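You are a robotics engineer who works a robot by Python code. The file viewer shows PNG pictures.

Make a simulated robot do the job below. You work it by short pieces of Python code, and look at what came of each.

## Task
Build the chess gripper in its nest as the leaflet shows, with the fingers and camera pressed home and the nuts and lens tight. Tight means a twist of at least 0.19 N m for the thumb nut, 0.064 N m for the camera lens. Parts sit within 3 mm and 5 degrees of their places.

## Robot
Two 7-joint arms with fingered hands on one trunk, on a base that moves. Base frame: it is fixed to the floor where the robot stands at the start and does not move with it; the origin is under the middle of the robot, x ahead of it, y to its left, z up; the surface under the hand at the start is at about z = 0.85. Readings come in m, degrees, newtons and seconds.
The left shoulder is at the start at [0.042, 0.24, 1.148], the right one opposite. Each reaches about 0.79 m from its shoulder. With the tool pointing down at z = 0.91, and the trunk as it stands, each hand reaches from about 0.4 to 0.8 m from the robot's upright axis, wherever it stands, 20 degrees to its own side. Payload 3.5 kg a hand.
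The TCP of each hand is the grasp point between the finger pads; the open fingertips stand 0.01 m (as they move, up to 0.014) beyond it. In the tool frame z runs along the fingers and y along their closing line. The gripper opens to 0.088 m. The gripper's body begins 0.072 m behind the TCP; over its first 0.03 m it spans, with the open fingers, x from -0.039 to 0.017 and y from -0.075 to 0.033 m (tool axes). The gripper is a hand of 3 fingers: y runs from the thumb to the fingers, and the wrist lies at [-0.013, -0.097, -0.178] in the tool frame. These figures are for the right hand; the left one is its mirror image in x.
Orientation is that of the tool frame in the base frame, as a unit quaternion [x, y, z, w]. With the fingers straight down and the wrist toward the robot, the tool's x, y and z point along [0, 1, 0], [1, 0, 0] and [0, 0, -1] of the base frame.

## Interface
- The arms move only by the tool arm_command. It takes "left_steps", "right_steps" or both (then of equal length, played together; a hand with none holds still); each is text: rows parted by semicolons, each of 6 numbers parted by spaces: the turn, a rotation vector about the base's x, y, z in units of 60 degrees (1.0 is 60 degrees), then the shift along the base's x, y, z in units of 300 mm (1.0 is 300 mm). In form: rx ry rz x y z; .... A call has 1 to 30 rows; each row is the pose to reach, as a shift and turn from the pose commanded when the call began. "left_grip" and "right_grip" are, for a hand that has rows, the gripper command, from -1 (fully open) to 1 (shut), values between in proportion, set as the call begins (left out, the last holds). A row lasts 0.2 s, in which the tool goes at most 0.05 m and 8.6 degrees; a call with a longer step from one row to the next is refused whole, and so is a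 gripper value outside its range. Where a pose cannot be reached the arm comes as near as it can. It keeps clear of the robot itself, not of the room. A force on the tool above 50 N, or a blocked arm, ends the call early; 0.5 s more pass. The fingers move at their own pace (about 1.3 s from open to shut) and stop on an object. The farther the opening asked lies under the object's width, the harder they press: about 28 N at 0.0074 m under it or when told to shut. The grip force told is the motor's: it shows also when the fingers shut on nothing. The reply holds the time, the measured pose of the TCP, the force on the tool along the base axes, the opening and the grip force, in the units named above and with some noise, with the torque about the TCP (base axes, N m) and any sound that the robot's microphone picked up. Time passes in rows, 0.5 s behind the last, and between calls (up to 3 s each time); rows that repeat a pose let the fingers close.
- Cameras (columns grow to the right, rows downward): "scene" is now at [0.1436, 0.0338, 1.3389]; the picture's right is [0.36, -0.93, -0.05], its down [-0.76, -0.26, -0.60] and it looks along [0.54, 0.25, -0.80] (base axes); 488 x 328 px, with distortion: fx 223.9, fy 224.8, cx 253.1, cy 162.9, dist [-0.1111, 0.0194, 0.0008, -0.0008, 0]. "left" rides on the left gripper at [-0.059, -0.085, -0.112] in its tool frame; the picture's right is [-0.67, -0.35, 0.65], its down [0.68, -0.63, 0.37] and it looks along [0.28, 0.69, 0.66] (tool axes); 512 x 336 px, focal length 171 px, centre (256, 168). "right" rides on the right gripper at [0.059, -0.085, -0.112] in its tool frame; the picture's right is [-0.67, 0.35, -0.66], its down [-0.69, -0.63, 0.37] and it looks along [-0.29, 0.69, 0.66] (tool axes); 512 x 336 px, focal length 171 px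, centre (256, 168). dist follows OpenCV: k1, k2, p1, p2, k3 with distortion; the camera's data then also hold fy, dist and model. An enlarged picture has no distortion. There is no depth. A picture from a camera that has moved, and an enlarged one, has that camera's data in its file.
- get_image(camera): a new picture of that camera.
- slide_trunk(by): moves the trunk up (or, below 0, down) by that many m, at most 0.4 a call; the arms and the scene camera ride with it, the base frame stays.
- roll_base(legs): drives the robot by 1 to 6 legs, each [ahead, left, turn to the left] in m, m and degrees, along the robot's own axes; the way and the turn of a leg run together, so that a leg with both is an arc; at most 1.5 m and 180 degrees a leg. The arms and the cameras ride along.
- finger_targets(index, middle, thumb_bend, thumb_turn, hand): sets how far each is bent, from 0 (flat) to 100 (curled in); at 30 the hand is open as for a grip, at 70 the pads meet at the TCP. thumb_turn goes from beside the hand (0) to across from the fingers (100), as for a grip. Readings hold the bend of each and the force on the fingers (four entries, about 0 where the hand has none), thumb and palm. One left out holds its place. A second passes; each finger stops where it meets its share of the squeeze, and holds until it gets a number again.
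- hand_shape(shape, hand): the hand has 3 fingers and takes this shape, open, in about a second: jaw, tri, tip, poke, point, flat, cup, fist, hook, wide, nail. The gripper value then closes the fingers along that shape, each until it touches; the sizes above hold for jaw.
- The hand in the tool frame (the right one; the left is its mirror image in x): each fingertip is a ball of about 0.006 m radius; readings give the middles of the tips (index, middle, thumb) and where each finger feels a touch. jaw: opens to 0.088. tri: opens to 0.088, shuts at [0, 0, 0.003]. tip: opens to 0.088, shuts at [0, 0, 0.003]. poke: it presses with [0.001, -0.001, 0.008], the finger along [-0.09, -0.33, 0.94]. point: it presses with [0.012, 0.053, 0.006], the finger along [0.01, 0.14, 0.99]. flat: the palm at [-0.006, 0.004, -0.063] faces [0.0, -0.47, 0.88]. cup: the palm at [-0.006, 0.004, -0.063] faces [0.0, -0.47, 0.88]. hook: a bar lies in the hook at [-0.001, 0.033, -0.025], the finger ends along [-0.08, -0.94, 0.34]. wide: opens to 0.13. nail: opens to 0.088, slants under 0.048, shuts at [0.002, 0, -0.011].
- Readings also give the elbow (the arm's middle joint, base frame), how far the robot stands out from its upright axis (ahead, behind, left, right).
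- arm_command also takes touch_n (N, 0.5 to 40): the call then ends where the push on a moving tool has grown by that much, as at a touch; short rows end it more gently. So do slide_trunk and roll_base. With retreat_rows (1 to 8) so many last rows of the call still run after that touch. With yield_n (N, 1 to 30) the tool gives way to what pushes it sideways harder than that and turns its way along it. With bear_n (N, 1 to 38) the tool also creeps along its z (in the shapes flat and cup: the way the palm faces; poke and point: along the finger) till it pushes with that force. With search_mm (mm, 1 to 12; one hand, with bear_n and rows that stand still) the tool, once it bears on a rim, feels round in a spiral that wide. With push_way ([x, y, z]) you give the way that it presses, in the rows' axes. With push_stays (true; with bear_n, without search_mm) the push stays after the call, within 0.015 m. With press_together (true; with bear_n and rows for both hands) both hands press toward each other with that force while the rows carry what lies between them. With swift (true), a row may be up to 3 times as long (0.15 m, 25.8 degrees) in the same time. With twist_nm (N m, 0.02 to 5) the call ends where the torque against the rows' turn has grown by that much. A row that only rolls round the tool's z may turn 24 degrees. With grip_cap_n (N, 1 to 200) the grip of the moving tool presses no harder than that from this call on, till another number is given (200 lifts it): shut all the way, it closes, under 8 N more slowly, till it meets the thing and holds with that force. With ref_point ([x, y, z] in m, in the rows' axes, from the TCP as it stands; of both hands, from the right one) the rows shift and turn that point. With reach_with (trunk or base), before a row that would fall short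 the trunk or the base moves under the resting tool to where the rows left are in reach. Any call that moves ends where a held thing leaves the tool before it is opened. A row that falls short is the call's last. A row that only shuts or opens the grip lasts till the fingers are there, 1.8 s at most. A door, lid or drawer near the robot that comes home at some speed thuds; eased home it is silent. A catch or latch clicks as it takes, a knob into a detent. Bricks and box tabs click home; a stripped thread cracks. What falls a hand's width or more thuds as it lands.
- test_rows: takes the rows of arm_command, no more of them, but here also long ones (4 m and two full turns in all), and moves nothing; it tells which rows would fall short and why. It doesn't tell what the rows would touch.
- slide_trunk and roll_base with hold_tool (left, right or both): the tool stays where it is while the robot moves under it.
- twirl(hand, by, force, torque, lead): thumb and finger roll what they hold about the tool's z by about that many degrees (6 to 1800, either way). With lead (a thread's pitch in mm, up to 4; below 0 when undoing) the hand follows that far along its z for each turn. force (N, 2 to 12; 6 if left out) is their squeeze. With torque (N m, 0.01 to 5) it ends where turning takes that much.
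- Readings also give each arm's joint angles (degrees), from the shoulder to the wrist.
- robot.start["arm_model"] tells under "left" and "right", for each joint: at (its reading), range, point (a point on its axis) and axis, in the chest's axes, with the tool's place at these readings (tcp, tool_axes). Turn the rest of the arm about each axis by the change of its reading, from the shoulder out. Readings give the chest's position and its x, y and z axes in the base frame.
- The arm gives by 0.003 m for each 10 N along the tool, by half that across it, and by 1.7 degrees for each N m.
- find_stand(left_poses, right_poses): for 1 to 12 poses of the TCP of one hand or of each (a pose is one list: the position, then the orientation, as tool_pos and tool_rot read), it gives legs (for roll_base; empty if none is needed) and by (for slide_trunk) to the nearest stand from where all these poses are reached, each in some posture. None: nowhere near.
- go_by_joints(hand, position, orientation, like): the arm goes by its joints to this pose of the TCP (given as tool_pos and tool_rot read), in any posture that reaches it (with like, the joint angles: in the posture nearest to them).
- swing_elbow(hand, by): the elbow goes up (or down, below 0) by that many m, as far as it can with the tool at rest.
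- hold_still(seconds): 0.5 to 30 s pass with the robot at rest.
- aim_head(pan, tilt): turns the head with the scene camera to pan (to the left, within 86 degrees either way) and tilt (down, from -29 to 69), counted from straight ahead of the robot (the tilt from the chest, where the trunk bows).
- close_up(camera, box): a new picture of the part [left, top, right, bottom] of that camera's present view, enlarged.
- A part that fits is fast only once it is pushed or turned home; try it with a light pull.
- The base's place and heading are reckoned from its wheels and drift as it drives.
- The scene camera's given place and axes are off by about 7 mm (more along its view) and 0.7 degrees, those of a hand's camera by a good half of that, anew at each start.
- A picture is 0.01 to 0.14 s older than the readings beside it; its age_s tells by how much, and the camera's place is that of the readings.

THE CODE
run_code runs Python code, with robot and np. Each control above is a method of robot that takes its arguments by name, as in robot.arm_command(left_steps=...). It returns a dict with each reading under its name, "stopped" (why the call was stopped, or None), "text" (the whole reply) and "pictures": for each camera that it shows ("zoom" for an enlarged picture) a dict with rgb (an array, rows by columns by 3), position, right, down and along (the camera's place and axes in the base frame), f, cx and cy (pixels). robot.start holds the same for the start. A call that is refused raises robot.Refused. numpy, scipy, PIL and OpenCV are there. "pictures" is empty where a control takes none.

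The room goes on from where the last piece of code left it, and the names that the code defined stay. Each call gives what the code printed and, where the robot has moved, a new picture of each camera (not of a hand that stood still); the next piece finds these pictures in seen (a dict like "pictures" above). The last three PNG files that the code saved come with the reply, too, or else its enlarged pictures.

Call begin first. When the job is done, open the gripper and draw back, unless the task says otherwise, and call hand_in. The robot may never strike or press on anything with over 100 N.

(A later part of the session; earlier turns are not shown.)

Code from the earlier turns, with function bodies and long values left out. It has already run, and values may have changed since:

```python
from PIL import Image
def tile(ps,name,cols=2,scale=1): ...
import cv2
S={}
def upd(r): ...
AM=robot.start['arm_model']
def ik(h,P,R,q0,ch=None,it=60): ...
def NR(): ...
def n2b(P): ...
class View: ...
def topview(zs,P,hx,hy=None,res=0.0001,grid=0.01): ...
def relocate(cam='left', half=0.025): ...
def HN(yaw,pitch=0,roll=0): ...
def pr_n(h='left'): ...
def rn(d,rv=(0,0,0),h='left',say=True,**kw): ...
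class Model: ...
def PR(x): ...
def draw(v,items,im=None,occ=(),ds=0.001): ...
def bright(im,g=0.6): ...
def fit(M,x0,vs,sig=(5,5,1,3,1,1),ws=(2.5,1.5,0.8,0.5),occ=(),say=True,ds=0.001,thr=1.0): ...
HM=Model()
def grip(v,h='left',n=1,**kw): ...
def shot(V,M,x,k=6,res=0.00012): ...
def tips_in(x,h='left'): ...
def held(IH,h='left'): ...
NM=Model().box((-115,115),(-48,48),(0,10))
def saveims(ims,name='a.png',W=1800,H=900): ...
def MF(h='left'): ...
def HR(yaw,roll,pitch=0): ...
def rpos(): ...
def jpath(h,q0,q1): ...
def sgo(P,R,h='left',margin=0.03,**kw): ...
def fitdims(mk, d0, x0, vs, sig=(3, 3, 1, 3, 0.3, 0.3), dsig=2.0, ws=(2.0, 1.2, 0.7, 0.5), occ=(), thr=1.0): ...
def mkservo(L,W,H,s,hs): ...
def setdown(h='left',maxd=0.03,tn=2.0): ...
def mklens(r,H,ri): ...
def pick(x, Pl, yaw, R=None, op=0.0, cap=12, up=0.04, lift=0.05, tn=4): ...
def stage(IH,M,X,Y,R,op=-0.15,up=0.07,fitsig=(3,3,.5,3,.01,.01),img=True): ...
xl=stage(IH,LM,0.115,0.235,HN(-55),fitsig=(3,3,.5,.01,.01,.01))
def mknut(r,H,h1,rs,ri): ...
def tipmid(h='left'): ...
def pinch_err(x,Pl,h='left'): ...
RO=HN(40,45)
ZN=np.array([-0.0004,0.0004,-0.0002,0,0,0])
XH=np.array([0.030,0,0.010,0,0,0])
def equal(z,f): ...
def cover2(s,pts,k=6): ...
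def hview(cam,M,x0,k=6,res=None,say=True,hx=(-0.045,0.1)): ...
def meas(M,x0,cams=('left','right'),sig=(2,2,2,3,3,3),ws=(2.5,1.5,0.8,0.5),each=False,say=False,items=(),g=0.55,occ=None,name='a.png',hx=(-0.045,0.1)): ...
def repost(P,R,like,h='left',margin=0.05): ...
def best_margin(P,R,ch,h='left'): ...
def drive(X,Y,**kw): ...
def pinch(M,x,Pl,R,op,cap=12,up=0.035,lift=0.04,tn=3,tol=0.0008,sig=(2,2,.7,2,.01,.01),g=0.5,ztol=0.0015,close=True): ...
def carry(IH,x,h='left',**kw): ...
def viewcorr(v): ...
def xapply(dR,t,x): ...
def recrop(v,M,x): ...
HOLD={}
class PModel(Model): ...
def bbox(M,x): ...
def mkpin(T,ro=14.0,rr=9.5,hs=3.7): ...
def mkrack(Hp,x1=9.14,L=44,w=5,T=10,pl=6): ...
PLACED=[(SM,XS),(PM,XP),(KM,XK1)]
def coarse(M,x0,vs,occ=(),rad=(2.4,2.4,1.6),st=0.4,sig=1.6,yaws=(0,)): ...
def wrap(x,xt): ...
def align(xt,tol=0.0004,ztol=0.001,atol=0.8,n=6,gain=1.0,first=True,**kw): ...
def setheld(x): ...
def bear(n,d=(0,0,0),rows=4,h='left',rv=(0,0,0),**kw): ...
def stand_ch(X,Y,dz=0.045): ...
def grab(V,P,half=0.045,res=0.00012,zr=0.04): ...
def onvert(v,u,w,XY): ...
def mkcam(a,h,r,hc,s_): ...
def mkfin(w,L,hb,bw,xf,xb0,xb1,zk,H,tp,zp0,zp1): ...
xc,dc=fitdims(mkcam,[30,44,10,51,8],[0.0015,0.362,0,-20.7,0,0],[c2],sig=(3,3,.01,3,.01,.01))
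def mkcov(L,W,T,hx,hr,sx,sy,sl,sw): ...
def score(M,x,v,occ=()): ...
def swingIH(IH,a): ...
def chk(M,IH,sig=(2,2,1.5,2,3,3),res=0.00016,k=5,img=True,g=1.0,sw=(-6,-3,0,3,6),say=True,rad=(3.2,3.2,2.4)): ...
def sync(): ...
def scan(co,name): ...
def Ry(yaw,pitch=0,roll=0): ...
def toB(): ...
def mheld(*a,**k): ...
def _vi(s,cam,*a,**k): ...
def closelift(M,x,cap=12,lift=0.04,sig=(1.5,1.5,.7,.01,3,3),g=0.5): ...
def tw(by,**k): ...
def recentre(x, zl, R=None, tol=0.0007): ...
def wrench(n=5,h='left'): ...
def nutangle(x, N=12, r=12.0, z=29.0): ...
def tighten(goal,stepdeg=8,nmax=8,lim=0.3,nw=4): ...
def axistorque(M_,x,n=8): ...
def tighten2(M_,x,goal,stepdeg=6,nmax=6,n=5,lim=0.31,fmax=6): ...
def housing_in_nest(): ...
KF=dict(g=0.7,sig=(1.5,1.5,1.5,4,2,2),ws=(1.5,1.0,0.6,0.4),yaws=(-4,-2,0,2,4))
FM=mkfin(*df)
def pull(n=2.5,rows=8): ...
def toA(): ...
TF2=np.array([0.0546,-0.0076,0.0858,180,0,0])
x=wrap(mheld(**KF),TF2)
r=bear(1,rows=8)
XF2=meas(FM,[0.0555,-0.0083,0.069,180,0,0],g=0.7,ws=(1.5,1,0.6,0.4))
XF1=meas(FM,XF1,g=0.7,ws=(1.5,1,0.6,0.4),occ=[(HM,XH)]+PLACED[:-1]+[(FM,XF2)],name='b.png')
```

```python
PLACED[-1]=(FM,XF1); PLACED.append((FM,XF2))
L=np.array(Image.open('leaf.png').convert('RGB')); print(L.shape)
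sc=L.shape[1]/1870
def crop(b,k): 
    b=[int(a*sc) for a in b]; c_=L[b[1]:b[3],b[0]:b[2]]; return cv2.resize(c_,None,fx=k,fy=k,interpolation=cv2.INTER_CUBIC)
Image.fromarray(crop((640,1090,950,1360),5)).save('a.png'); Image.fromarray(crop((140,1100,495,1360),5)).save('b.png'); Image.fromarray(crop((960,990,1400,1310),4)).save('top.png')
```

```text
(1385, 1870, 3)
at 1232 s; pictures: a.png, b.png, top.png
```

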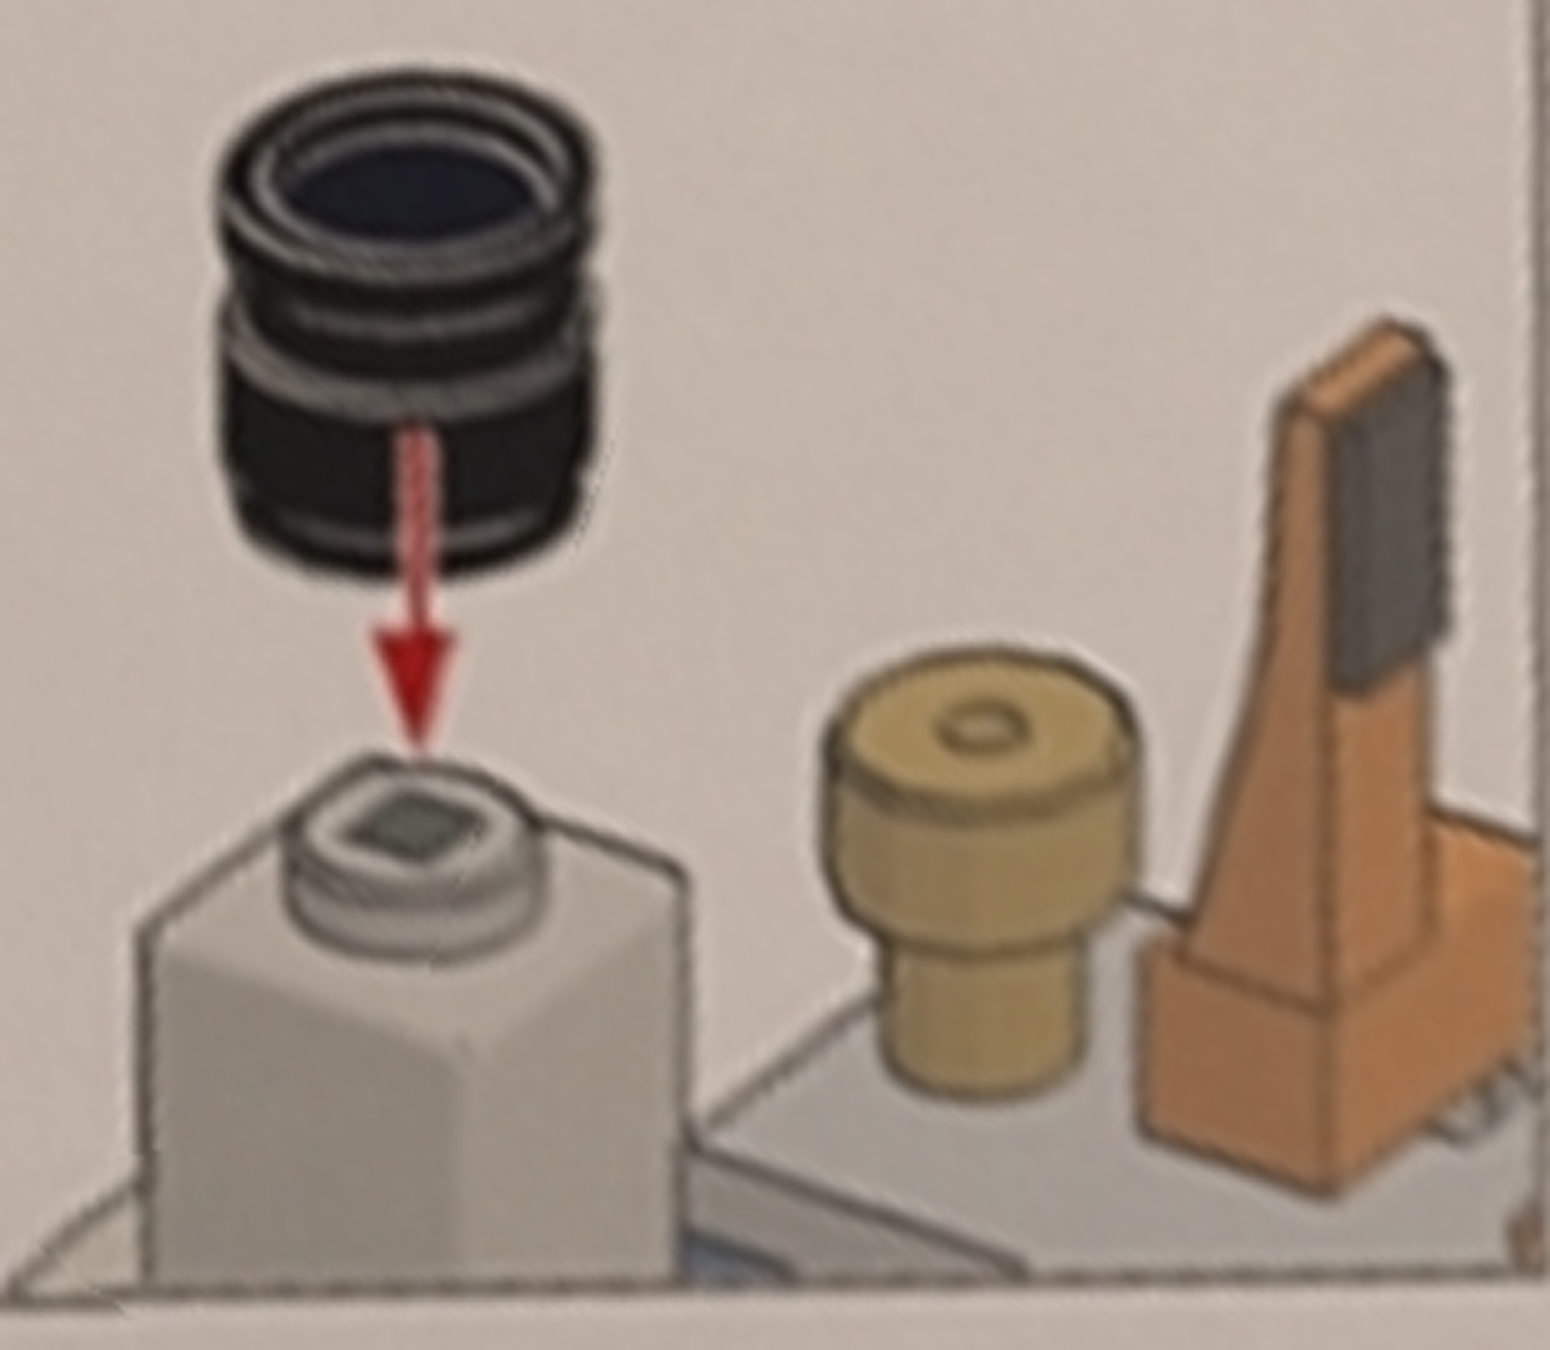

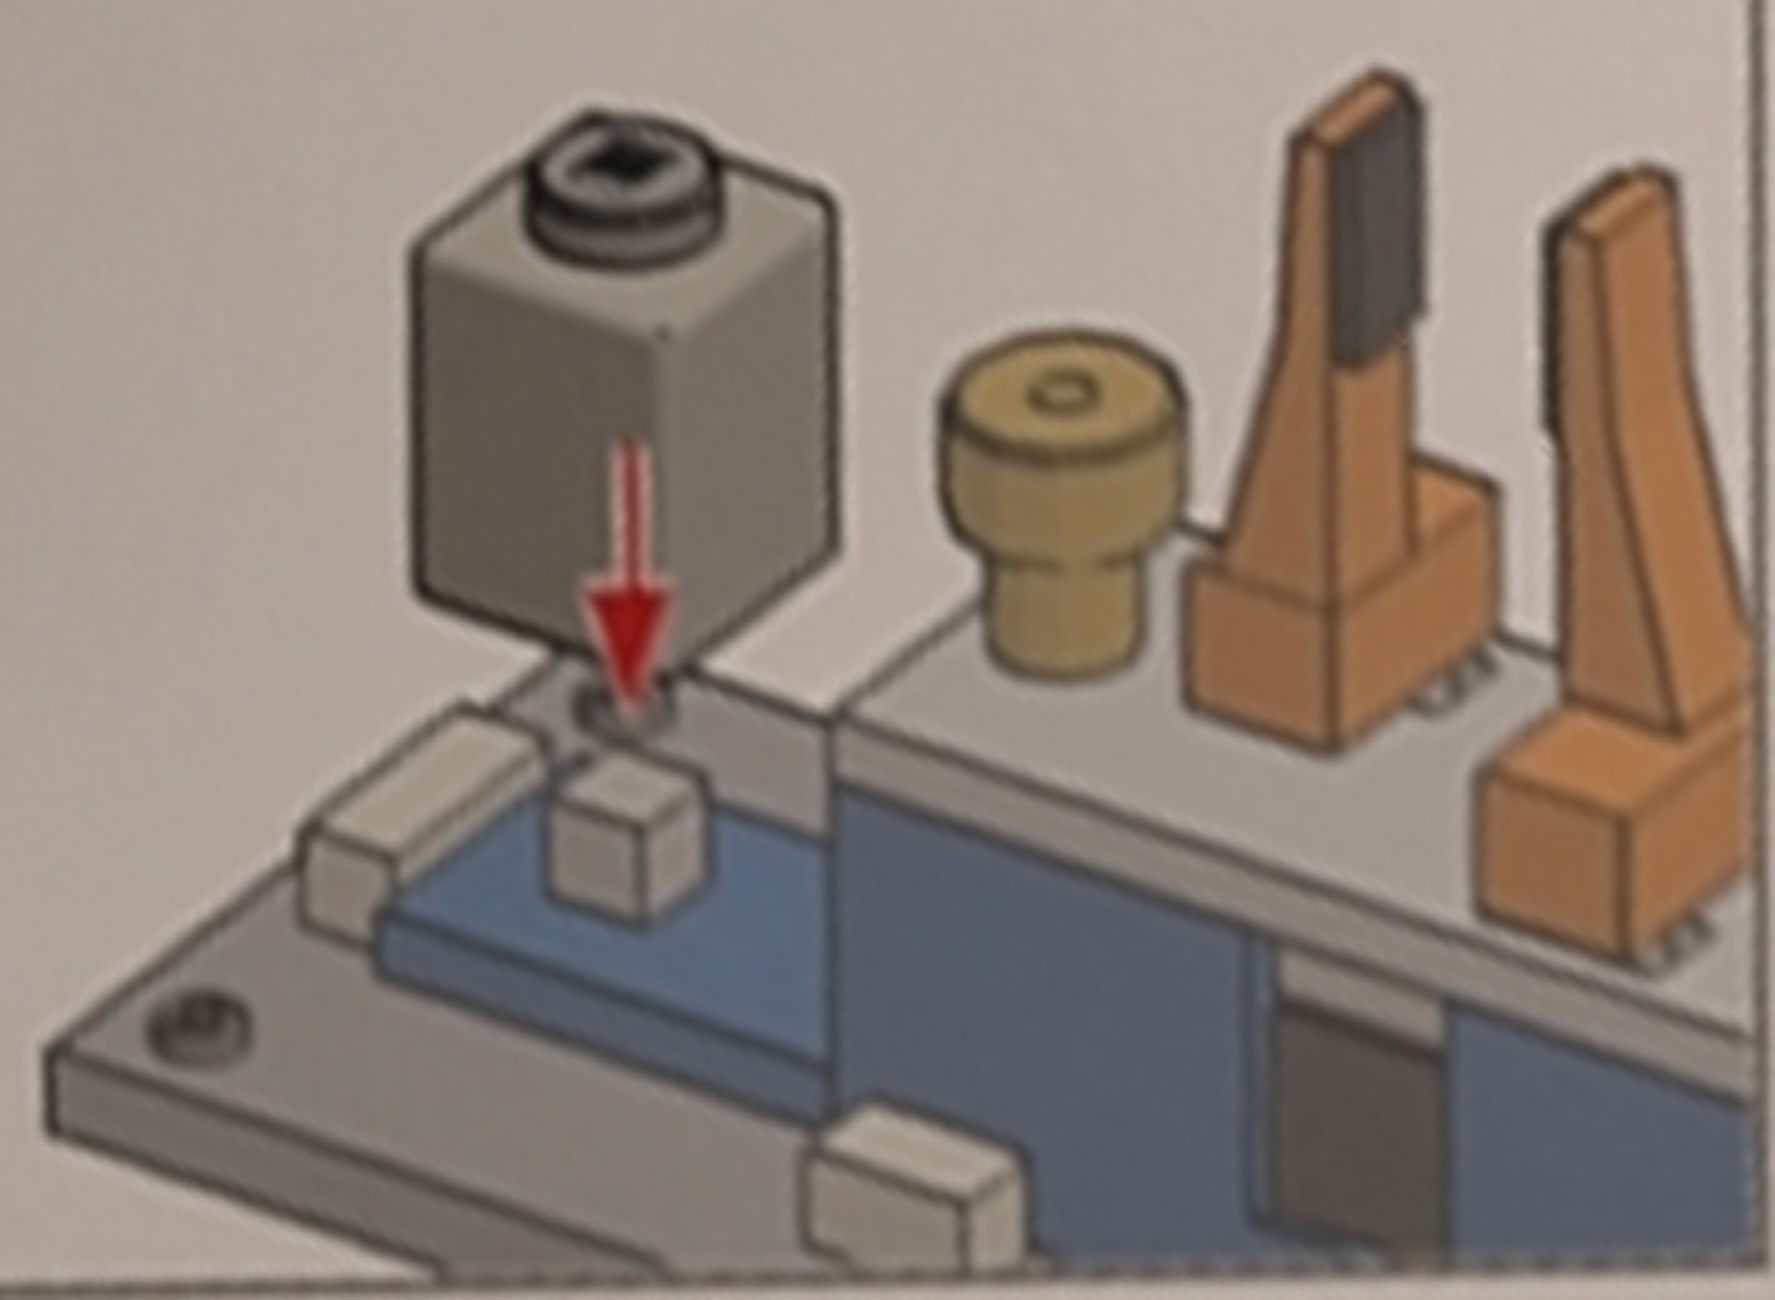

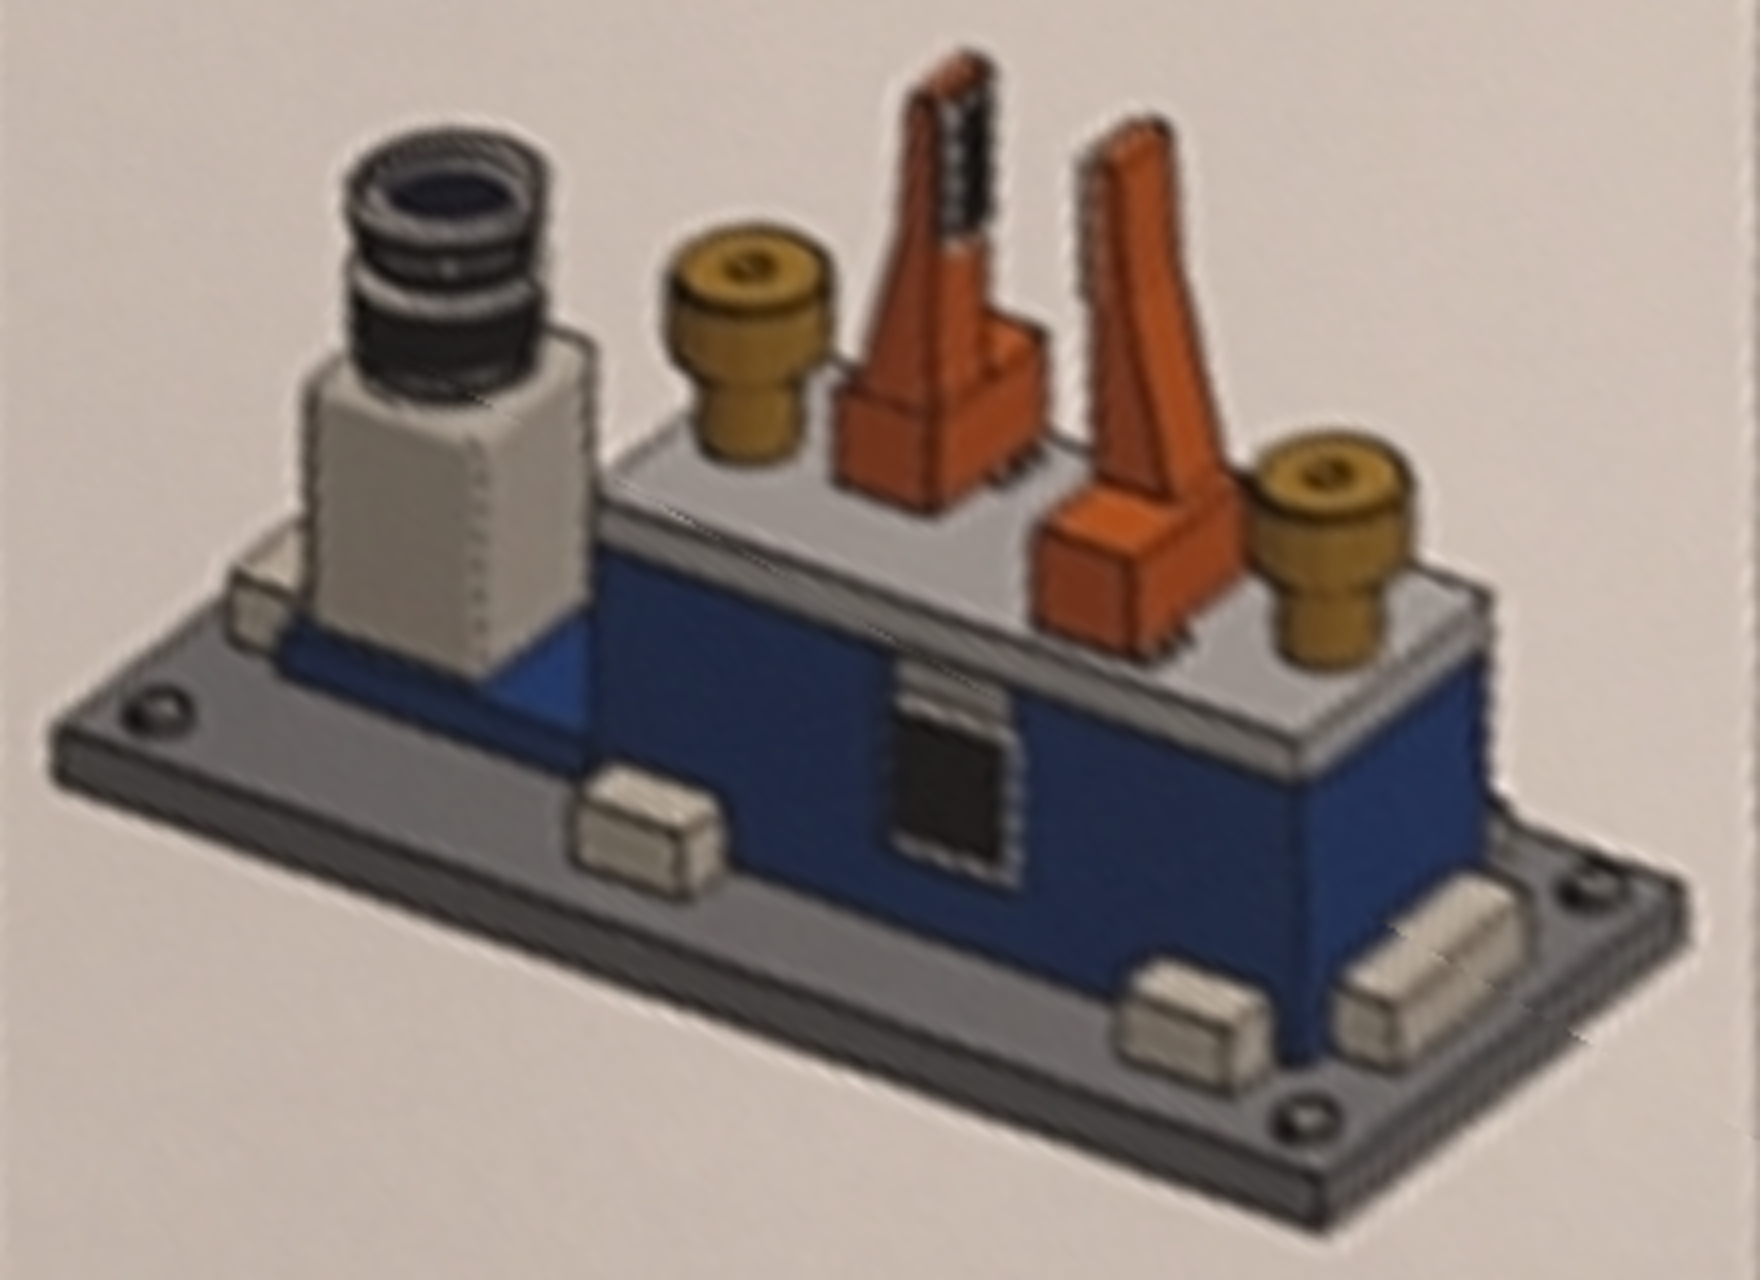

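```python
print(xl)
for X,Y in((0.06,-0.52),(0.06,-0.48),(0.0,-0.50),(-0.035,-0.50),(-0.035,-0.47)):
    ch=stand_ch(X,Y,0.048)
    out=[]
    for P,R in(([0.225,-0.06,0.09],RO),([0.10,-0.10,0.09],RO),([0.12,-0.09,0.09],HN(55,45)),([0.14,-0.08,0.09],HN(45,45))):
        q,ok=ik('right',n2b(P),R,[81,48,-107,103,95,37,-32],ch); rg=np.array(AM['right']['range']); out.append((ok,round(np.minimum(q-rg[:,0],rg[:,1]-q).min())))
    print(X,Y,'lens',[best_margin([0.114,0.236,0.03],HN(y),ch) for y in(-20,0,15)],'peg',[best_margin([-0.079,0,z],HN(y),ch) for y in(-30,0,10) for z in(0.05,0.09)],out)
for P,R in(([0.10,-0.10,0.09],RO),([0.12,-0.09,0.09],HN(55,45)),([0.14,-0.08,0.09],HN(45,45))): print((np.array(P)+(NR().inv()*R).apply([0.059,-0.085,-0.112])).round(3))
```

```text
[ 0.11408239  0.23587201 -0.00002341 -5.38585423  0.00002412 -0.00000199]
0.06 -0.52 lens [15, -1, -1] peg [23, 20, 19, 16, 20, 17] [(True, 40), (True, 33), (True, 41), (True, 39)]
0.06 -0.48 lens [49, 47, 40] peg [15, 12, 11, 8, 12, 9] [(True, 33), (True, 25), (True, 34), (True, 30)]
0.0 -0.5 lens [-1, -1, -1] peg [20, 17, 19, 15, 20, 17] [(True, 39), (True, 28), (True, 38), (True, 35)]
-0.035 -0.5 lens [-1, -1, -1] peg [21, 18, 22, 18, 23, 20] [(True, 37), (True, 28), (True, 36), (True, 36)]
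-0.035 -0.47 lens [20, -1, -1] peg [16, 12, 16, 13, 18, 13] [(True, 37), (True, 22), (True, 33), (True, 30)]
[ 0.146 -0.244  0.109]
[ 0.2   -0.218  0.109]
[ 0.197 -0.22   0.109]
at 1232 s; pictures: none, as the robot has not moved
```

```python
sgo([0.045,0.0,0.225],HR(-5,10),step=0.02); sgo([0.03,0.0,0.225],HN(-20),step=0.02)
upd(robot.hand_shape(shape='jaw',hand='left'))
toA()
CM=mkcam(31.2,42.5,9.8,49.7,8)
sgo([-0.01,0.33,0.14],HN(-20),step=0.03,hold=1,grip=-0.1)
sgo([0.0,0.358,0.095],HN(-20),step=0.015,hold=2)
V=View('left',fix=False); v=shot(V,CM,xc,6,0.00012); xc=fit(CM,coarse(CM,xc,[v],(),(6,6,0),st=0.6,sig=6,yaws=(-2,0,2)),[v],sig=(3,3,.5,3,.01,.01))
saveims([draw(v,[(CM,xc,(255,0,0))])],H=600)
```

```text
left nest [ 44.5   1.1 224.6] [-4.4  0.   9.9] F [ 0.  -1.4 -0.5] M [0.01 0.01 0.02] w 0.0312 gf 0.0 | stop: None
   q [88.2, 64.2, -69.3, 121.2, 103.9, -122.8, 129.1] {'upper': 0.304, 'fore': 0.249, 'wrist': 0.209, 'hand': 0.161, 'cam': 0.219}
left nest [ 29.3  -0.8 224.4] [-20.3  -0.   -0.2] F [-1.2  0.  -0.3] M [0.03 0.01 0.03] w 0.0312 gf 0.1 | stop: None
   q [72.5, 75.1, -53.8, 126.3, 92.2, -97.2, 99.4] {'upper': 0.299, 'fore': 0.286, 'wrist': 0.24, 'hand': 0.179, 'cam': 0.264}
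right nest [240.8 -92.4 150.7] [40.1 45.1  0.5] F [-0.5 -0.5  0.6] M [0.02 0.06 0.  ] w 0.0805 gf 0.1 | stop: None
   q [87.6, 59.0, -108.2, 116.8, 102.2, 35.7, -36.2] {'upper': 0.305, 'fore': 0.152, 'wrist': 0.149, 'hand': 0.143, 'cam': 0.15}
right nest [ 279.2 -175.5  290.6] [40.8 45.3 -0.3] F [-0.2 -0.2  0.7] M [-0.02 -0.02  0.02] w 0.0805 gf 0.1 | stop: None
   q [104.2, 87.9, -107.4, 139.3, 108.9, 20.1, -25.4] {'upper': 0.314, 'fore': 0.291, 'wrist': 0.289, 'hand': 0.283, 'cam': 0.289}
robot [-0.034 -0.445] [-0.1698, 0.042, -0.0] stop: None
robot [-0.033 -0.326] [-0.0587, 0.0836, 0.0] stop: None
{'upper': 0.314, 'fore': 0.192, 'wrist': 0.152, 'hand': 0.124, 'cam': 0.212} {'upper': 0.304, 'fore': 0.304, 'wrist': 0.281, 'hand': 0.241, 'cam': 0.252}
nest moved [-2.6  3.6  0. ] 0.04 n 3 scale 1.0001 {'p': array([0.26055462, 0.17290121, 0.8502    ]), 'a': np.float64(-68.99464156180345)}
left nest [-10.2 331.2 140.6] [-19.7  -0.    0. ] F [-1.2  0.3  0.5] M [-0.    0.02  0.02] w 0.0479 gf 0.0 | stop: None
   q [69.2, 51.8, -56.6, 84.3, 74.7, -80.0, 72.7] {'upper': 0.253, 'fore': 0.176, 'wrist': 0.144, 'hand': 0.098, 'cam': 0.204}
left nest [  0.4 357.8  92.8] [-20.4  -0.1   0.1] F [0.2 0.2 0.2] M [-0.   -0.01 -0.02] w 0.0479 gf 0.1 | stop: None
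   q [67.8, 45.0, -57.5, 71.6, 69.9, -71.5, 64.4] {'upper': 0.23, 'fore': 0.148, 'wrist': 0.116, 'hand': 0.071, 'cam': 0.176}
fit [  1.62 360.94  -0.24] [-19.62   0.     0.  ] n [337] mad 0.113 sd [0.09 0.24 0.37 0.59 0.01 0.01]
at 1246 s; pictures: scene, right, left, a.png
```

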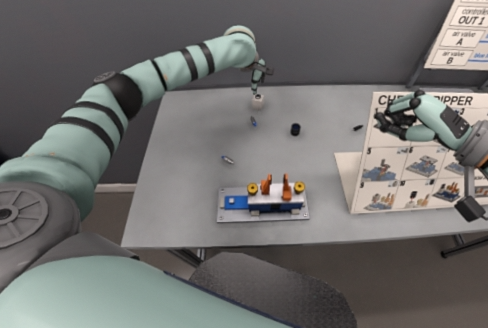

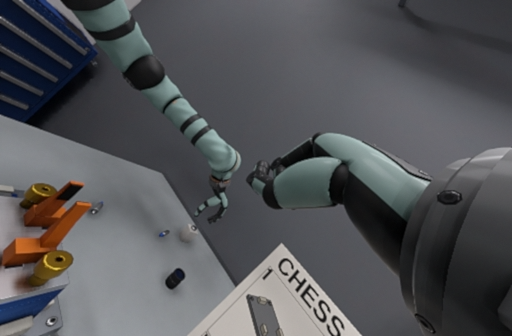

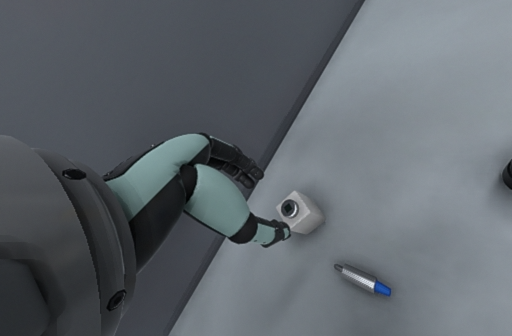

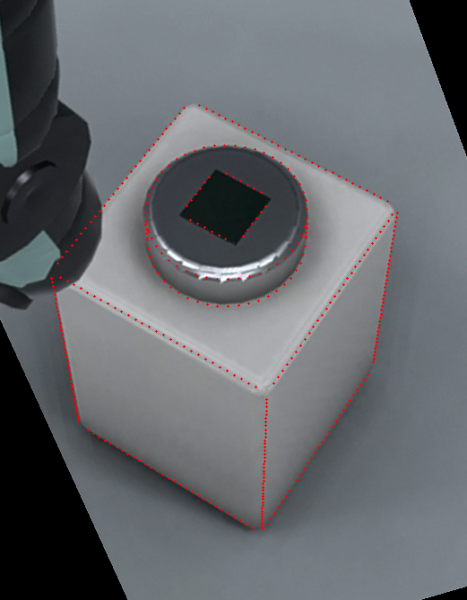

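```python
x=pinch(CM,xc,[0.001,0,0.032],HN(xc[3]),op=-0.1,up=0.04,sig=(2,2,.7,2,.01,.01),close=False,tol=0.0008); print(tips_in(x))
IH=closelift(CM,x,cap=16,lift=0.04,sig=(1.5,1.5,.7,3,2,2),g=0.9); print(S['left_finger forces'])
```

```text
left nest [  3.8 361.6  74.9] [-19.4   0.2   0.2] F [ 0.3 -0.3 -0.9] M [-0.01  0.01 -0.01] w 0.0479 gf 0.0 | stop: None
   q [66.8, 43.1, -58.1, 69.0, 66.9, -69.2, 64.8] {'upper': 0.22, 'fore': 0.146, 'wrist': 0.114, 'hand': 0.067, 'cam': 0.173}
fit [  1.8  359.91   0.05] [-19.57  -0.    -0.  ] n [324] mad 0.094 sd [0.11 0.31 0.46 0.58 0.01 0.01]
err tool [-0.4  1.9  0.7]
err tool [ 0.1 -0.8 -0.2]
[[5.9, 31.8, 31.2], [-8.2, 31.7, 31.5], [1.8, -29.5, 31.6]]
left nest [  2.3 363.7  33.5] [-19.4   0.2   0.2] F [ 0.6 -0.1  0.4] M [-0.01 -0.01  0.01] w 0.0261 gf 16.1 | stop: None
    ["left joints allow a turn about the tool's z of: [60.0, -70.0]"]
   bend [59.0, 59.0, 57.0, 100.0] ff [9.0, 4.9, 0.0, 0.0, 13.9, 0.0] tips [[-4.5, 18.0, 3.5], [9.9, 18.8, 2.4], [0.2, -21.3, 2.9]]
[[-0.0059, 0.0147, 0.0037], [0.0091, 0.0142, 0.0031], [-0.0003, -0.0168, 0.0018]]
fit [  1.51 360.81   0.26] [-19.1   -0.29  -0.05] n [262] mad 0.07 sd [0.15 0.26 0.32 0.6  0.35 0.26]
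left nest [  2.2 364.9  73.5] [-19.4   0.2   0.2] F [-0.4 -0.  -1.4] M [-0.01  0.   -0.03] w 0.026 gf 16.1 | stop: None
    ["left joints allow a turn about the tool's z of: [60.0, -70.0]"]
[[-0.0049, 0.0145, 0.0035], [0.0094, 0.0146, 0.0031], [0.0007, -0.0171, 0.0021]] [-0.4 -0.1 -0.8]
fit [  0.73 360.08  40.73] [-18.77  -0.58  -0.15] n [261] mad 0.064 sd [0.16 0.32 0.45 0.64 0.41 0.27]
in hand [ 0.8 -1.7 34. ]
[9.0, 5.0, 0.1, 0.1, 13.9, 0.0]
at 1254 s; pictures: scene, left, a.png, b.png
```

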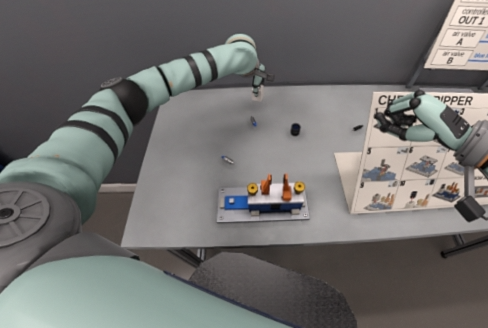

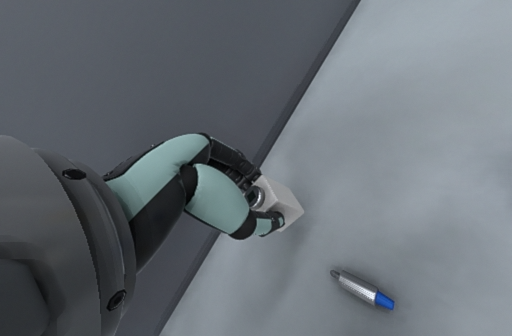

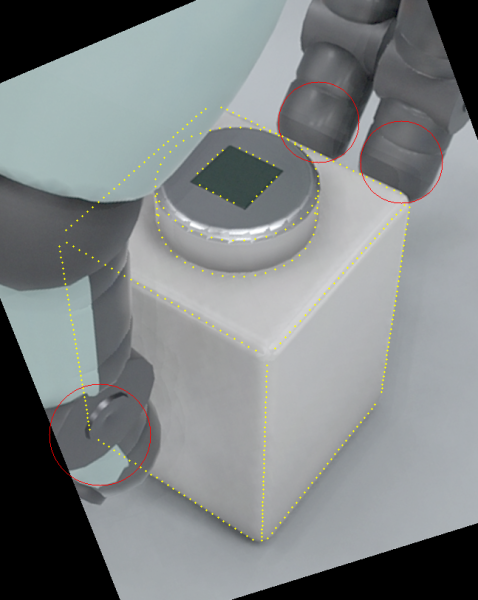

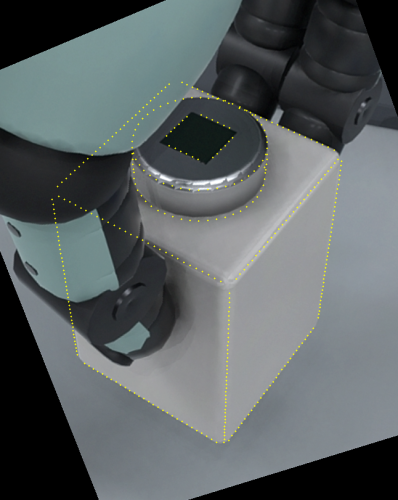

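```python
sgo([-0.02,0.30,0.17],HN(-20),step=0.02); sgo([-0.04,0.20,0.25],HN(-20),step=0.02)
toB(); relocate(half=0.012)
ims=[]
for P,y in(([0.08,0.0,0.27],-5),([0.06,0.02,0.27],-80)):
    sgo(P,HN(y),step=0.02,ast=5,hold=2)
    IH=chk(CM,IH,res=0.0001,k=6,rad=(1.6,1.6,1.6),sig=(1.5,1.5,1,3,2,2),sw=(0,),img=False); x=held(IH)
    V=View('right',fix=False); vr=shot(V,CM,x,6,0.00012); xr=fit(CM,coarse(CM,x,[vr],(),(5,5,4),st=1,sig=6),[vr],sig=(3,3,3,2,1,1))
    ims+= [draw(vr,[(CM,xr,(0,0,255))],bright(vr['rgb'],0.7)),bright(topview(V.cover(bbox(CM,xr),6),xr[:3],0.022,0.022,res=0.00007,grid=0.005),0.7)]
tile(ims,'a.png')
```

```text
left nest [-21.6 301.1 168.2] [-19.9   0.1   0.1] F [ 0.6  0.3 -1. ] M [-0.02 -0.    0.02] w 0.026 gf 15.8 | stop: None
   q [69.4, 57.0, -55.1, 94.5, 78.6, -86.2, 79.0] {'upper': 0.267, 'fore': 0.206, 'wrist': 0.174, 'hand': 0.128, 'cam': 0.204}
left nest [-38.2 199.2 250.1] [-20.2  -0.2  -0.1] F [-0.2  0.3 -0.6] M [-0.02  0.04  0.01] w 0.0261 gf 15.7 | stop: None
   q [77.2, 68.8, -54.2, 119.0, 95.5, -101.6, 99.2] {'upper': 0.304, 'fore': 0.287, 'wrist': 0.259, 'hand': 0.23, 'cam': 0.231}
robot [-0.041 -0.436] [-0.1611, 0.0544, 0.4] stop: None
robot [ 0.065 -0.521] [-0.2026, -0.0744, -0.5] stop: None
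right nest [239.5 -86.9 148.8] [40.6 45.3  0.1] F [-0.6 -0.2  0.1] M [0.   0.01 0.02] w 0.0805 gf 0.2 | stop: None
   q [86.5, 57.0, -106.8, 114.2, 101.7, 34.7, -35.2] {'upper': 0.308, 'fore': 0.15, 'wrist': 0.148, 'hand': 0.138, 'cam': 0.149}
nest moved [ 1.6 -3.4  0. ] 0.19 n 4 scale 0.9972 {'p': array([0.25792121, 0.17013932, 0.8502    ]), 'a': np.float64(-68.80602122485682)}
right nest [223.4 -61.3  91.9] [40.3 44.6  0.2] F [-0.5 -0.7  0.6] M [-0.01  0.03  0.01] w 0.0805 gf 0.1 | stop: None
   q [80.9, 47.4, -107.4, 102.3, 95.1, 36.9, -31.8] {'upper': 0.273, 'fore': 0.095, 'wrist': 0.091, 'hand': 0.086, 'cam': 0.093}
nest moved [ 1.6 -1.3  0. ] -0.19 n 3 scale 1.0026 {'p': array([0.25727286, 0.16812478, 0.8502    ]), 'a': np.float64(-68.99834209072391)}
left nest [ 78.9   0.6 268.3] [-4.9 -0.   0.3] F [-0.2  0.1 -0.4] M [0.02 0.02 0.05] w 0.0265 gf 16.7 | stop: None
   q [89.7, 63.4, -64.2, 118.3, 104.3, -116.7, 127.5] {'upper': 0.311, 'fore': 0.268, 'wrist': 0.216, 'hand': 0.153, 'cam': 0.239}
  x [ 77.3  -2.4 234.8] [-4.8 -1.1  0.1] score 0.43 in hand [ 1.8 -1.6 34.3] turned [0.3 0.3 0.5]
fit [ 77.95  -1.99 236.69] [-6.99 -1.21 -0.6 ] n [270] mad 0.085 sd [0.65 0.67 0.51 0.59 0.37 0.36]
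left nest [ 58.4  23.2 268.6] [-79.8   0.2  -0.3] F [-0.4  0.3 -0.6] M [-0.   -0.01  0.  ] w 0.0267 gf 15.3 | stop: None
   q [65.7, 65.6, -35.0, 101.7, 122.5, -90.2, 16.2] {'upper': 0.284, 'fore': 0.276, 'wrist': 0.219, 'hand': 0.153, 'cam': 0.278}
  x [ 58.1  21.2 234. ] [-79.1   0.1   0.2] score 0.49 in hand [ 1.4 -1.5 34.3] turned [-0.6  0.7 -0.6]
fit [ 60.12  20.76 235.66] [-77.19   0.36  -0.17] n [251] mad 0.087 sd [0.73 0.78 0.53 0.49 0.42 0.47]
at 1271 s; pictures: scene, right, left, a.png
```

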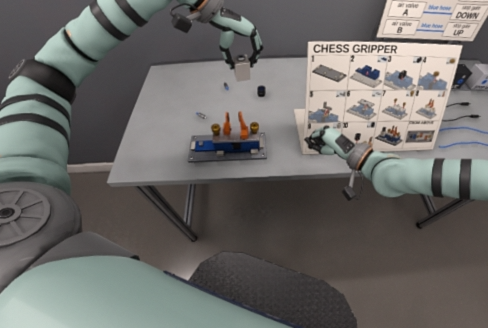

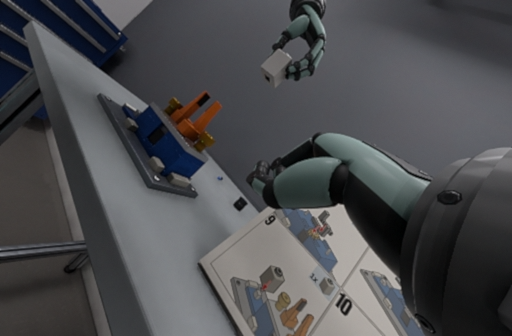

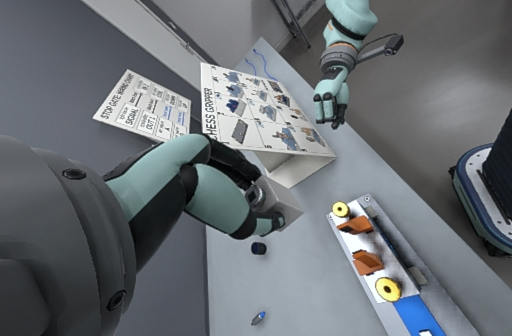

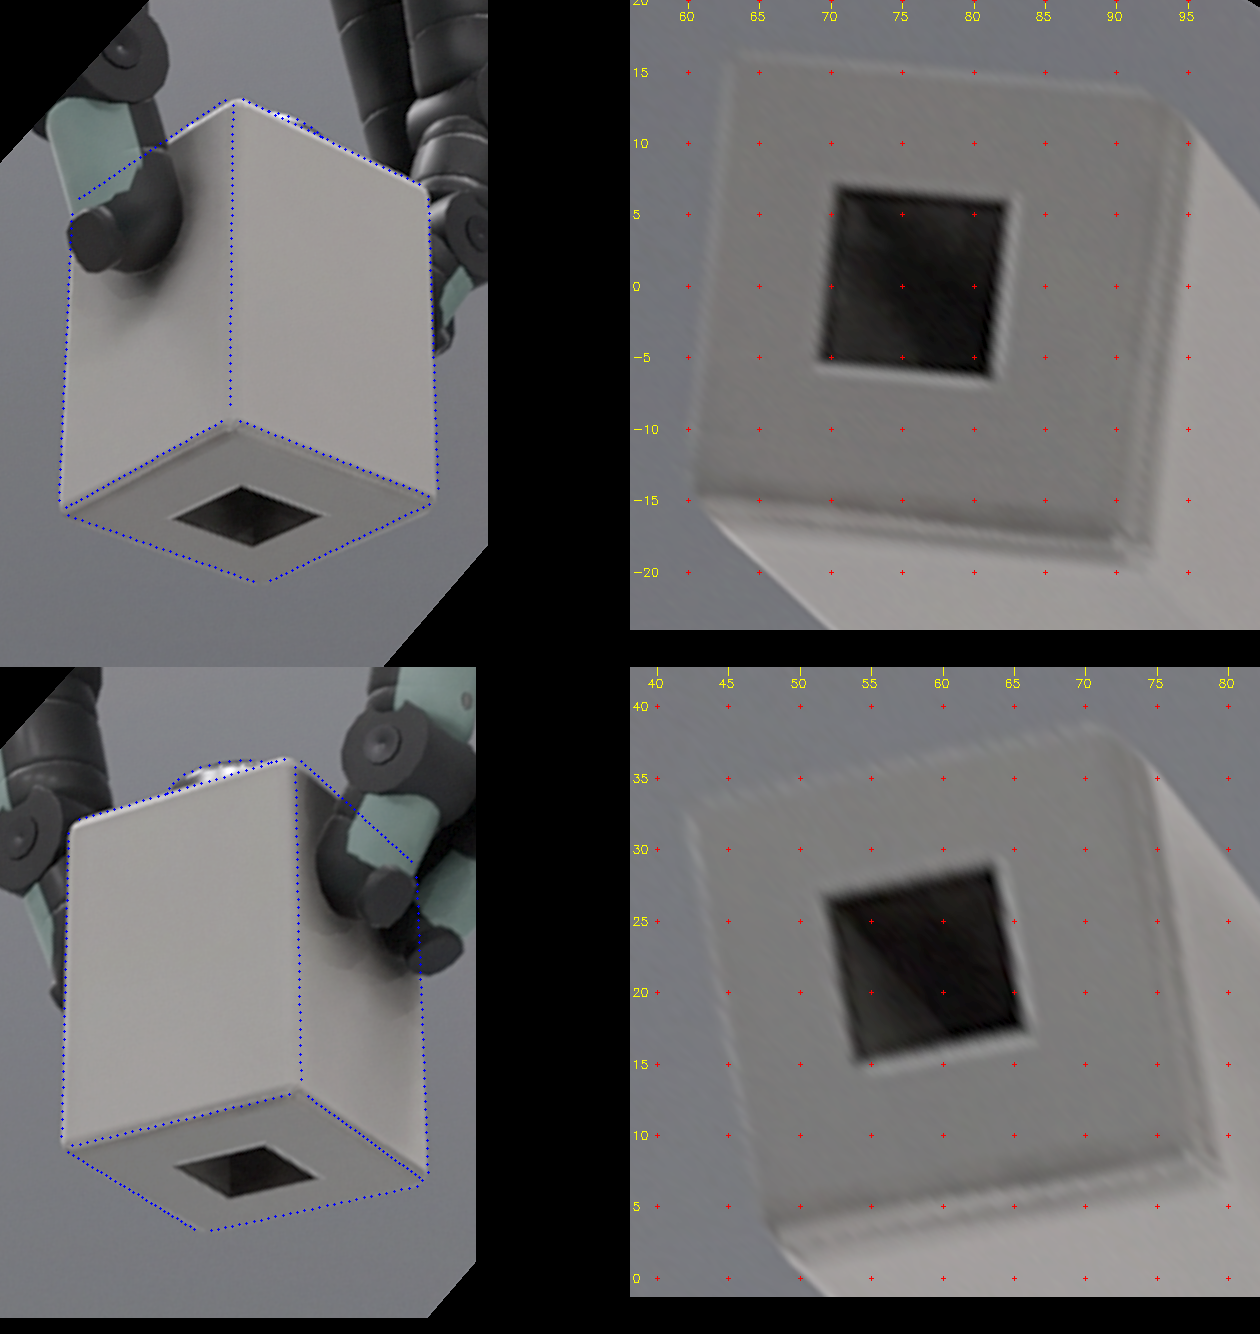

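```python
sgo([0.03,0.01,0.25],HN(-10),step=0.02,ast=5)
PO3=[0.11,-0.105,0.09]
sgo(PO3,RO,h='right',step=0.02,margin=0.02)
sgo([-0.082,0.0,0.21],HN(0),step=0.02,ast=5,hold=1)
IH=chk(CM,IH,res=0.0001,k=6,rad=(1.6,1.6,1.6),sig=(1.5,1.5,1,3,2,2),sw=(0,),img=False); HOLD.update(M=CM,IH=IH)
TC=np.array([-0.0792,0,0.031,0,0,0])
carry(IH,TC+[0,0,0.035,0,0,0],step=0.012,hold=2,touch_n=3); relocate(half=0.008)
KC=dict(g=0.9,sig=(1.5,1.5,1.5,2,2,2),ws=(1.5,1.0,0.6,0.4),yaws=(-2,0,2),hx=(-0.1,0.05))
x=mheld(each=True,say=True,**KC)
PGM=Model().box((-5.8,5.8),(-5.8,5.8),(0,10))
xg=meas(PGM,[-0.0792,0,0.018,0,0,0],sig=(1,1,.4,1,.2,.2),ws=(1.2,.8,.5),occ=[(CM,x),(NM,ZN)],hx=(-0.1,0.05),name='b.png',g=0.8,each=True)
```

```text
left nest [ 28.9  11.1 251.4] [-9.9 -0.1  0.1] F [ 0.4  0.3 -0.3] M [0.01 0.01 0.02] w 0.0267 gf 16.4 | stop: None
   q [79.3, 73.0, -56.5, 123.1, 98.9, -108.1, 113.0] {'upper': 0.305, 'fore': 0.285, 'wrist': 0.239, 'hand': 0.184, 'cam': 0.253}
right nest [ 109.5 -106.7   91. ] [40.5 45.3  0.1] F [-0.8 -0.1 -0.5] M [-0.04 -0.    0.03] w 0.0805 gf 0.0 | stop: None
   q [81.9, 34.8, -108.2, 112.8, 118.6, 52.5, -66.0] {'upper': 0.251, 'fore': 0.091, 'wrist': 0.088, 'hand': 0.101, 'cam': 0.089}
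left nest [-82.    0.7 209.9] [-0.1 -0.2  0.1] F [ 0.4  0.7 -0.9] M [ 0.02  0.02 -0.02] w 0.0263 gf 16.6 | stop: None
   q [65.0, 93.3, -54.2, 133.6, 90.8, -95.1, 112.1] {'upper': 0.3, 'fore': 0.334, 'wrist': 0.284, 'hand': 0.244, 'cam': 0.299}
  x [-82.2  -2.4 175.5] [ 0.1 -1.2  0.1] score 0.44 in hand [ 2.  -1.2 35. ] turned [ 0.6 -0.4  0.4]
left nest [-79.4   1.3  99.9] [-0.1  1.   0.1] F [ 0.2  0.2 -0.6] M [ 0.03 -0.    0.  ] w 0.0263 gf 16.6 | stop: None
   q [51.0, 84.5, -60.5, 131.5, 65.7, -88.6, 117.8] {'upper': 0.293, 'fore': 0.221, 'wrist': 0.172, 'hand': 0.134, 'cam': 0.197}
relocate failed 1
  left n 1 housing at [ 0.14  0.39 -1.02] [ 0.05 -0.06 -0.04]
  right n 0 housing at [-0.62  1.84 -0.26] [-0.09  0.    0.02]
guess [-79.08  -1.05  65.92] [ 0.01 -0.05  0.11] coarse [ 0.4 -0.8  0.8] 0.0
fit [-78.63  -1.37  66.35] [ 0.11  0.02 -0.45] n [275] mad 0.112 sd [0.23 0.44 0.57 0.61 0.41 0.33]
fit [-78.49  -1.69  66.75] [ 1.51  0.08 -0.73] n [247] mad 0.075 sd [0.6  0.63 0.18 0.65 0.6  0.63]
fit [-78.48  -1.75  66.83] [-0.06  0.16 -0.52] n [260, 230] mad 0.083 sd [0.15 0.18 0.11 0.49 0.31 0.25]
fit [-78.73   0.34  18.  ] [ 0.05 -0.   -0.  ] n [65] mad 0.157 sd [0.24 0.3  0.39 0.91 0.2  0.2 ]
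fit [-79.22   0.47  18.23] [-0.03 -0.   -0.  ] n [51] mad 0.121 sd [0.62 0.67 0.25 0.99 0.2  0.2 ]
fit [-78.88   0.47  18.26] [ 0.05 -0.   -0.01] n [65, 50] mad 0.149 sd [0.21 0.29 0.21 0.92 0.2  0.2 ]
at 1283 s; pictures: scene, right, left, a.png, b.png
```

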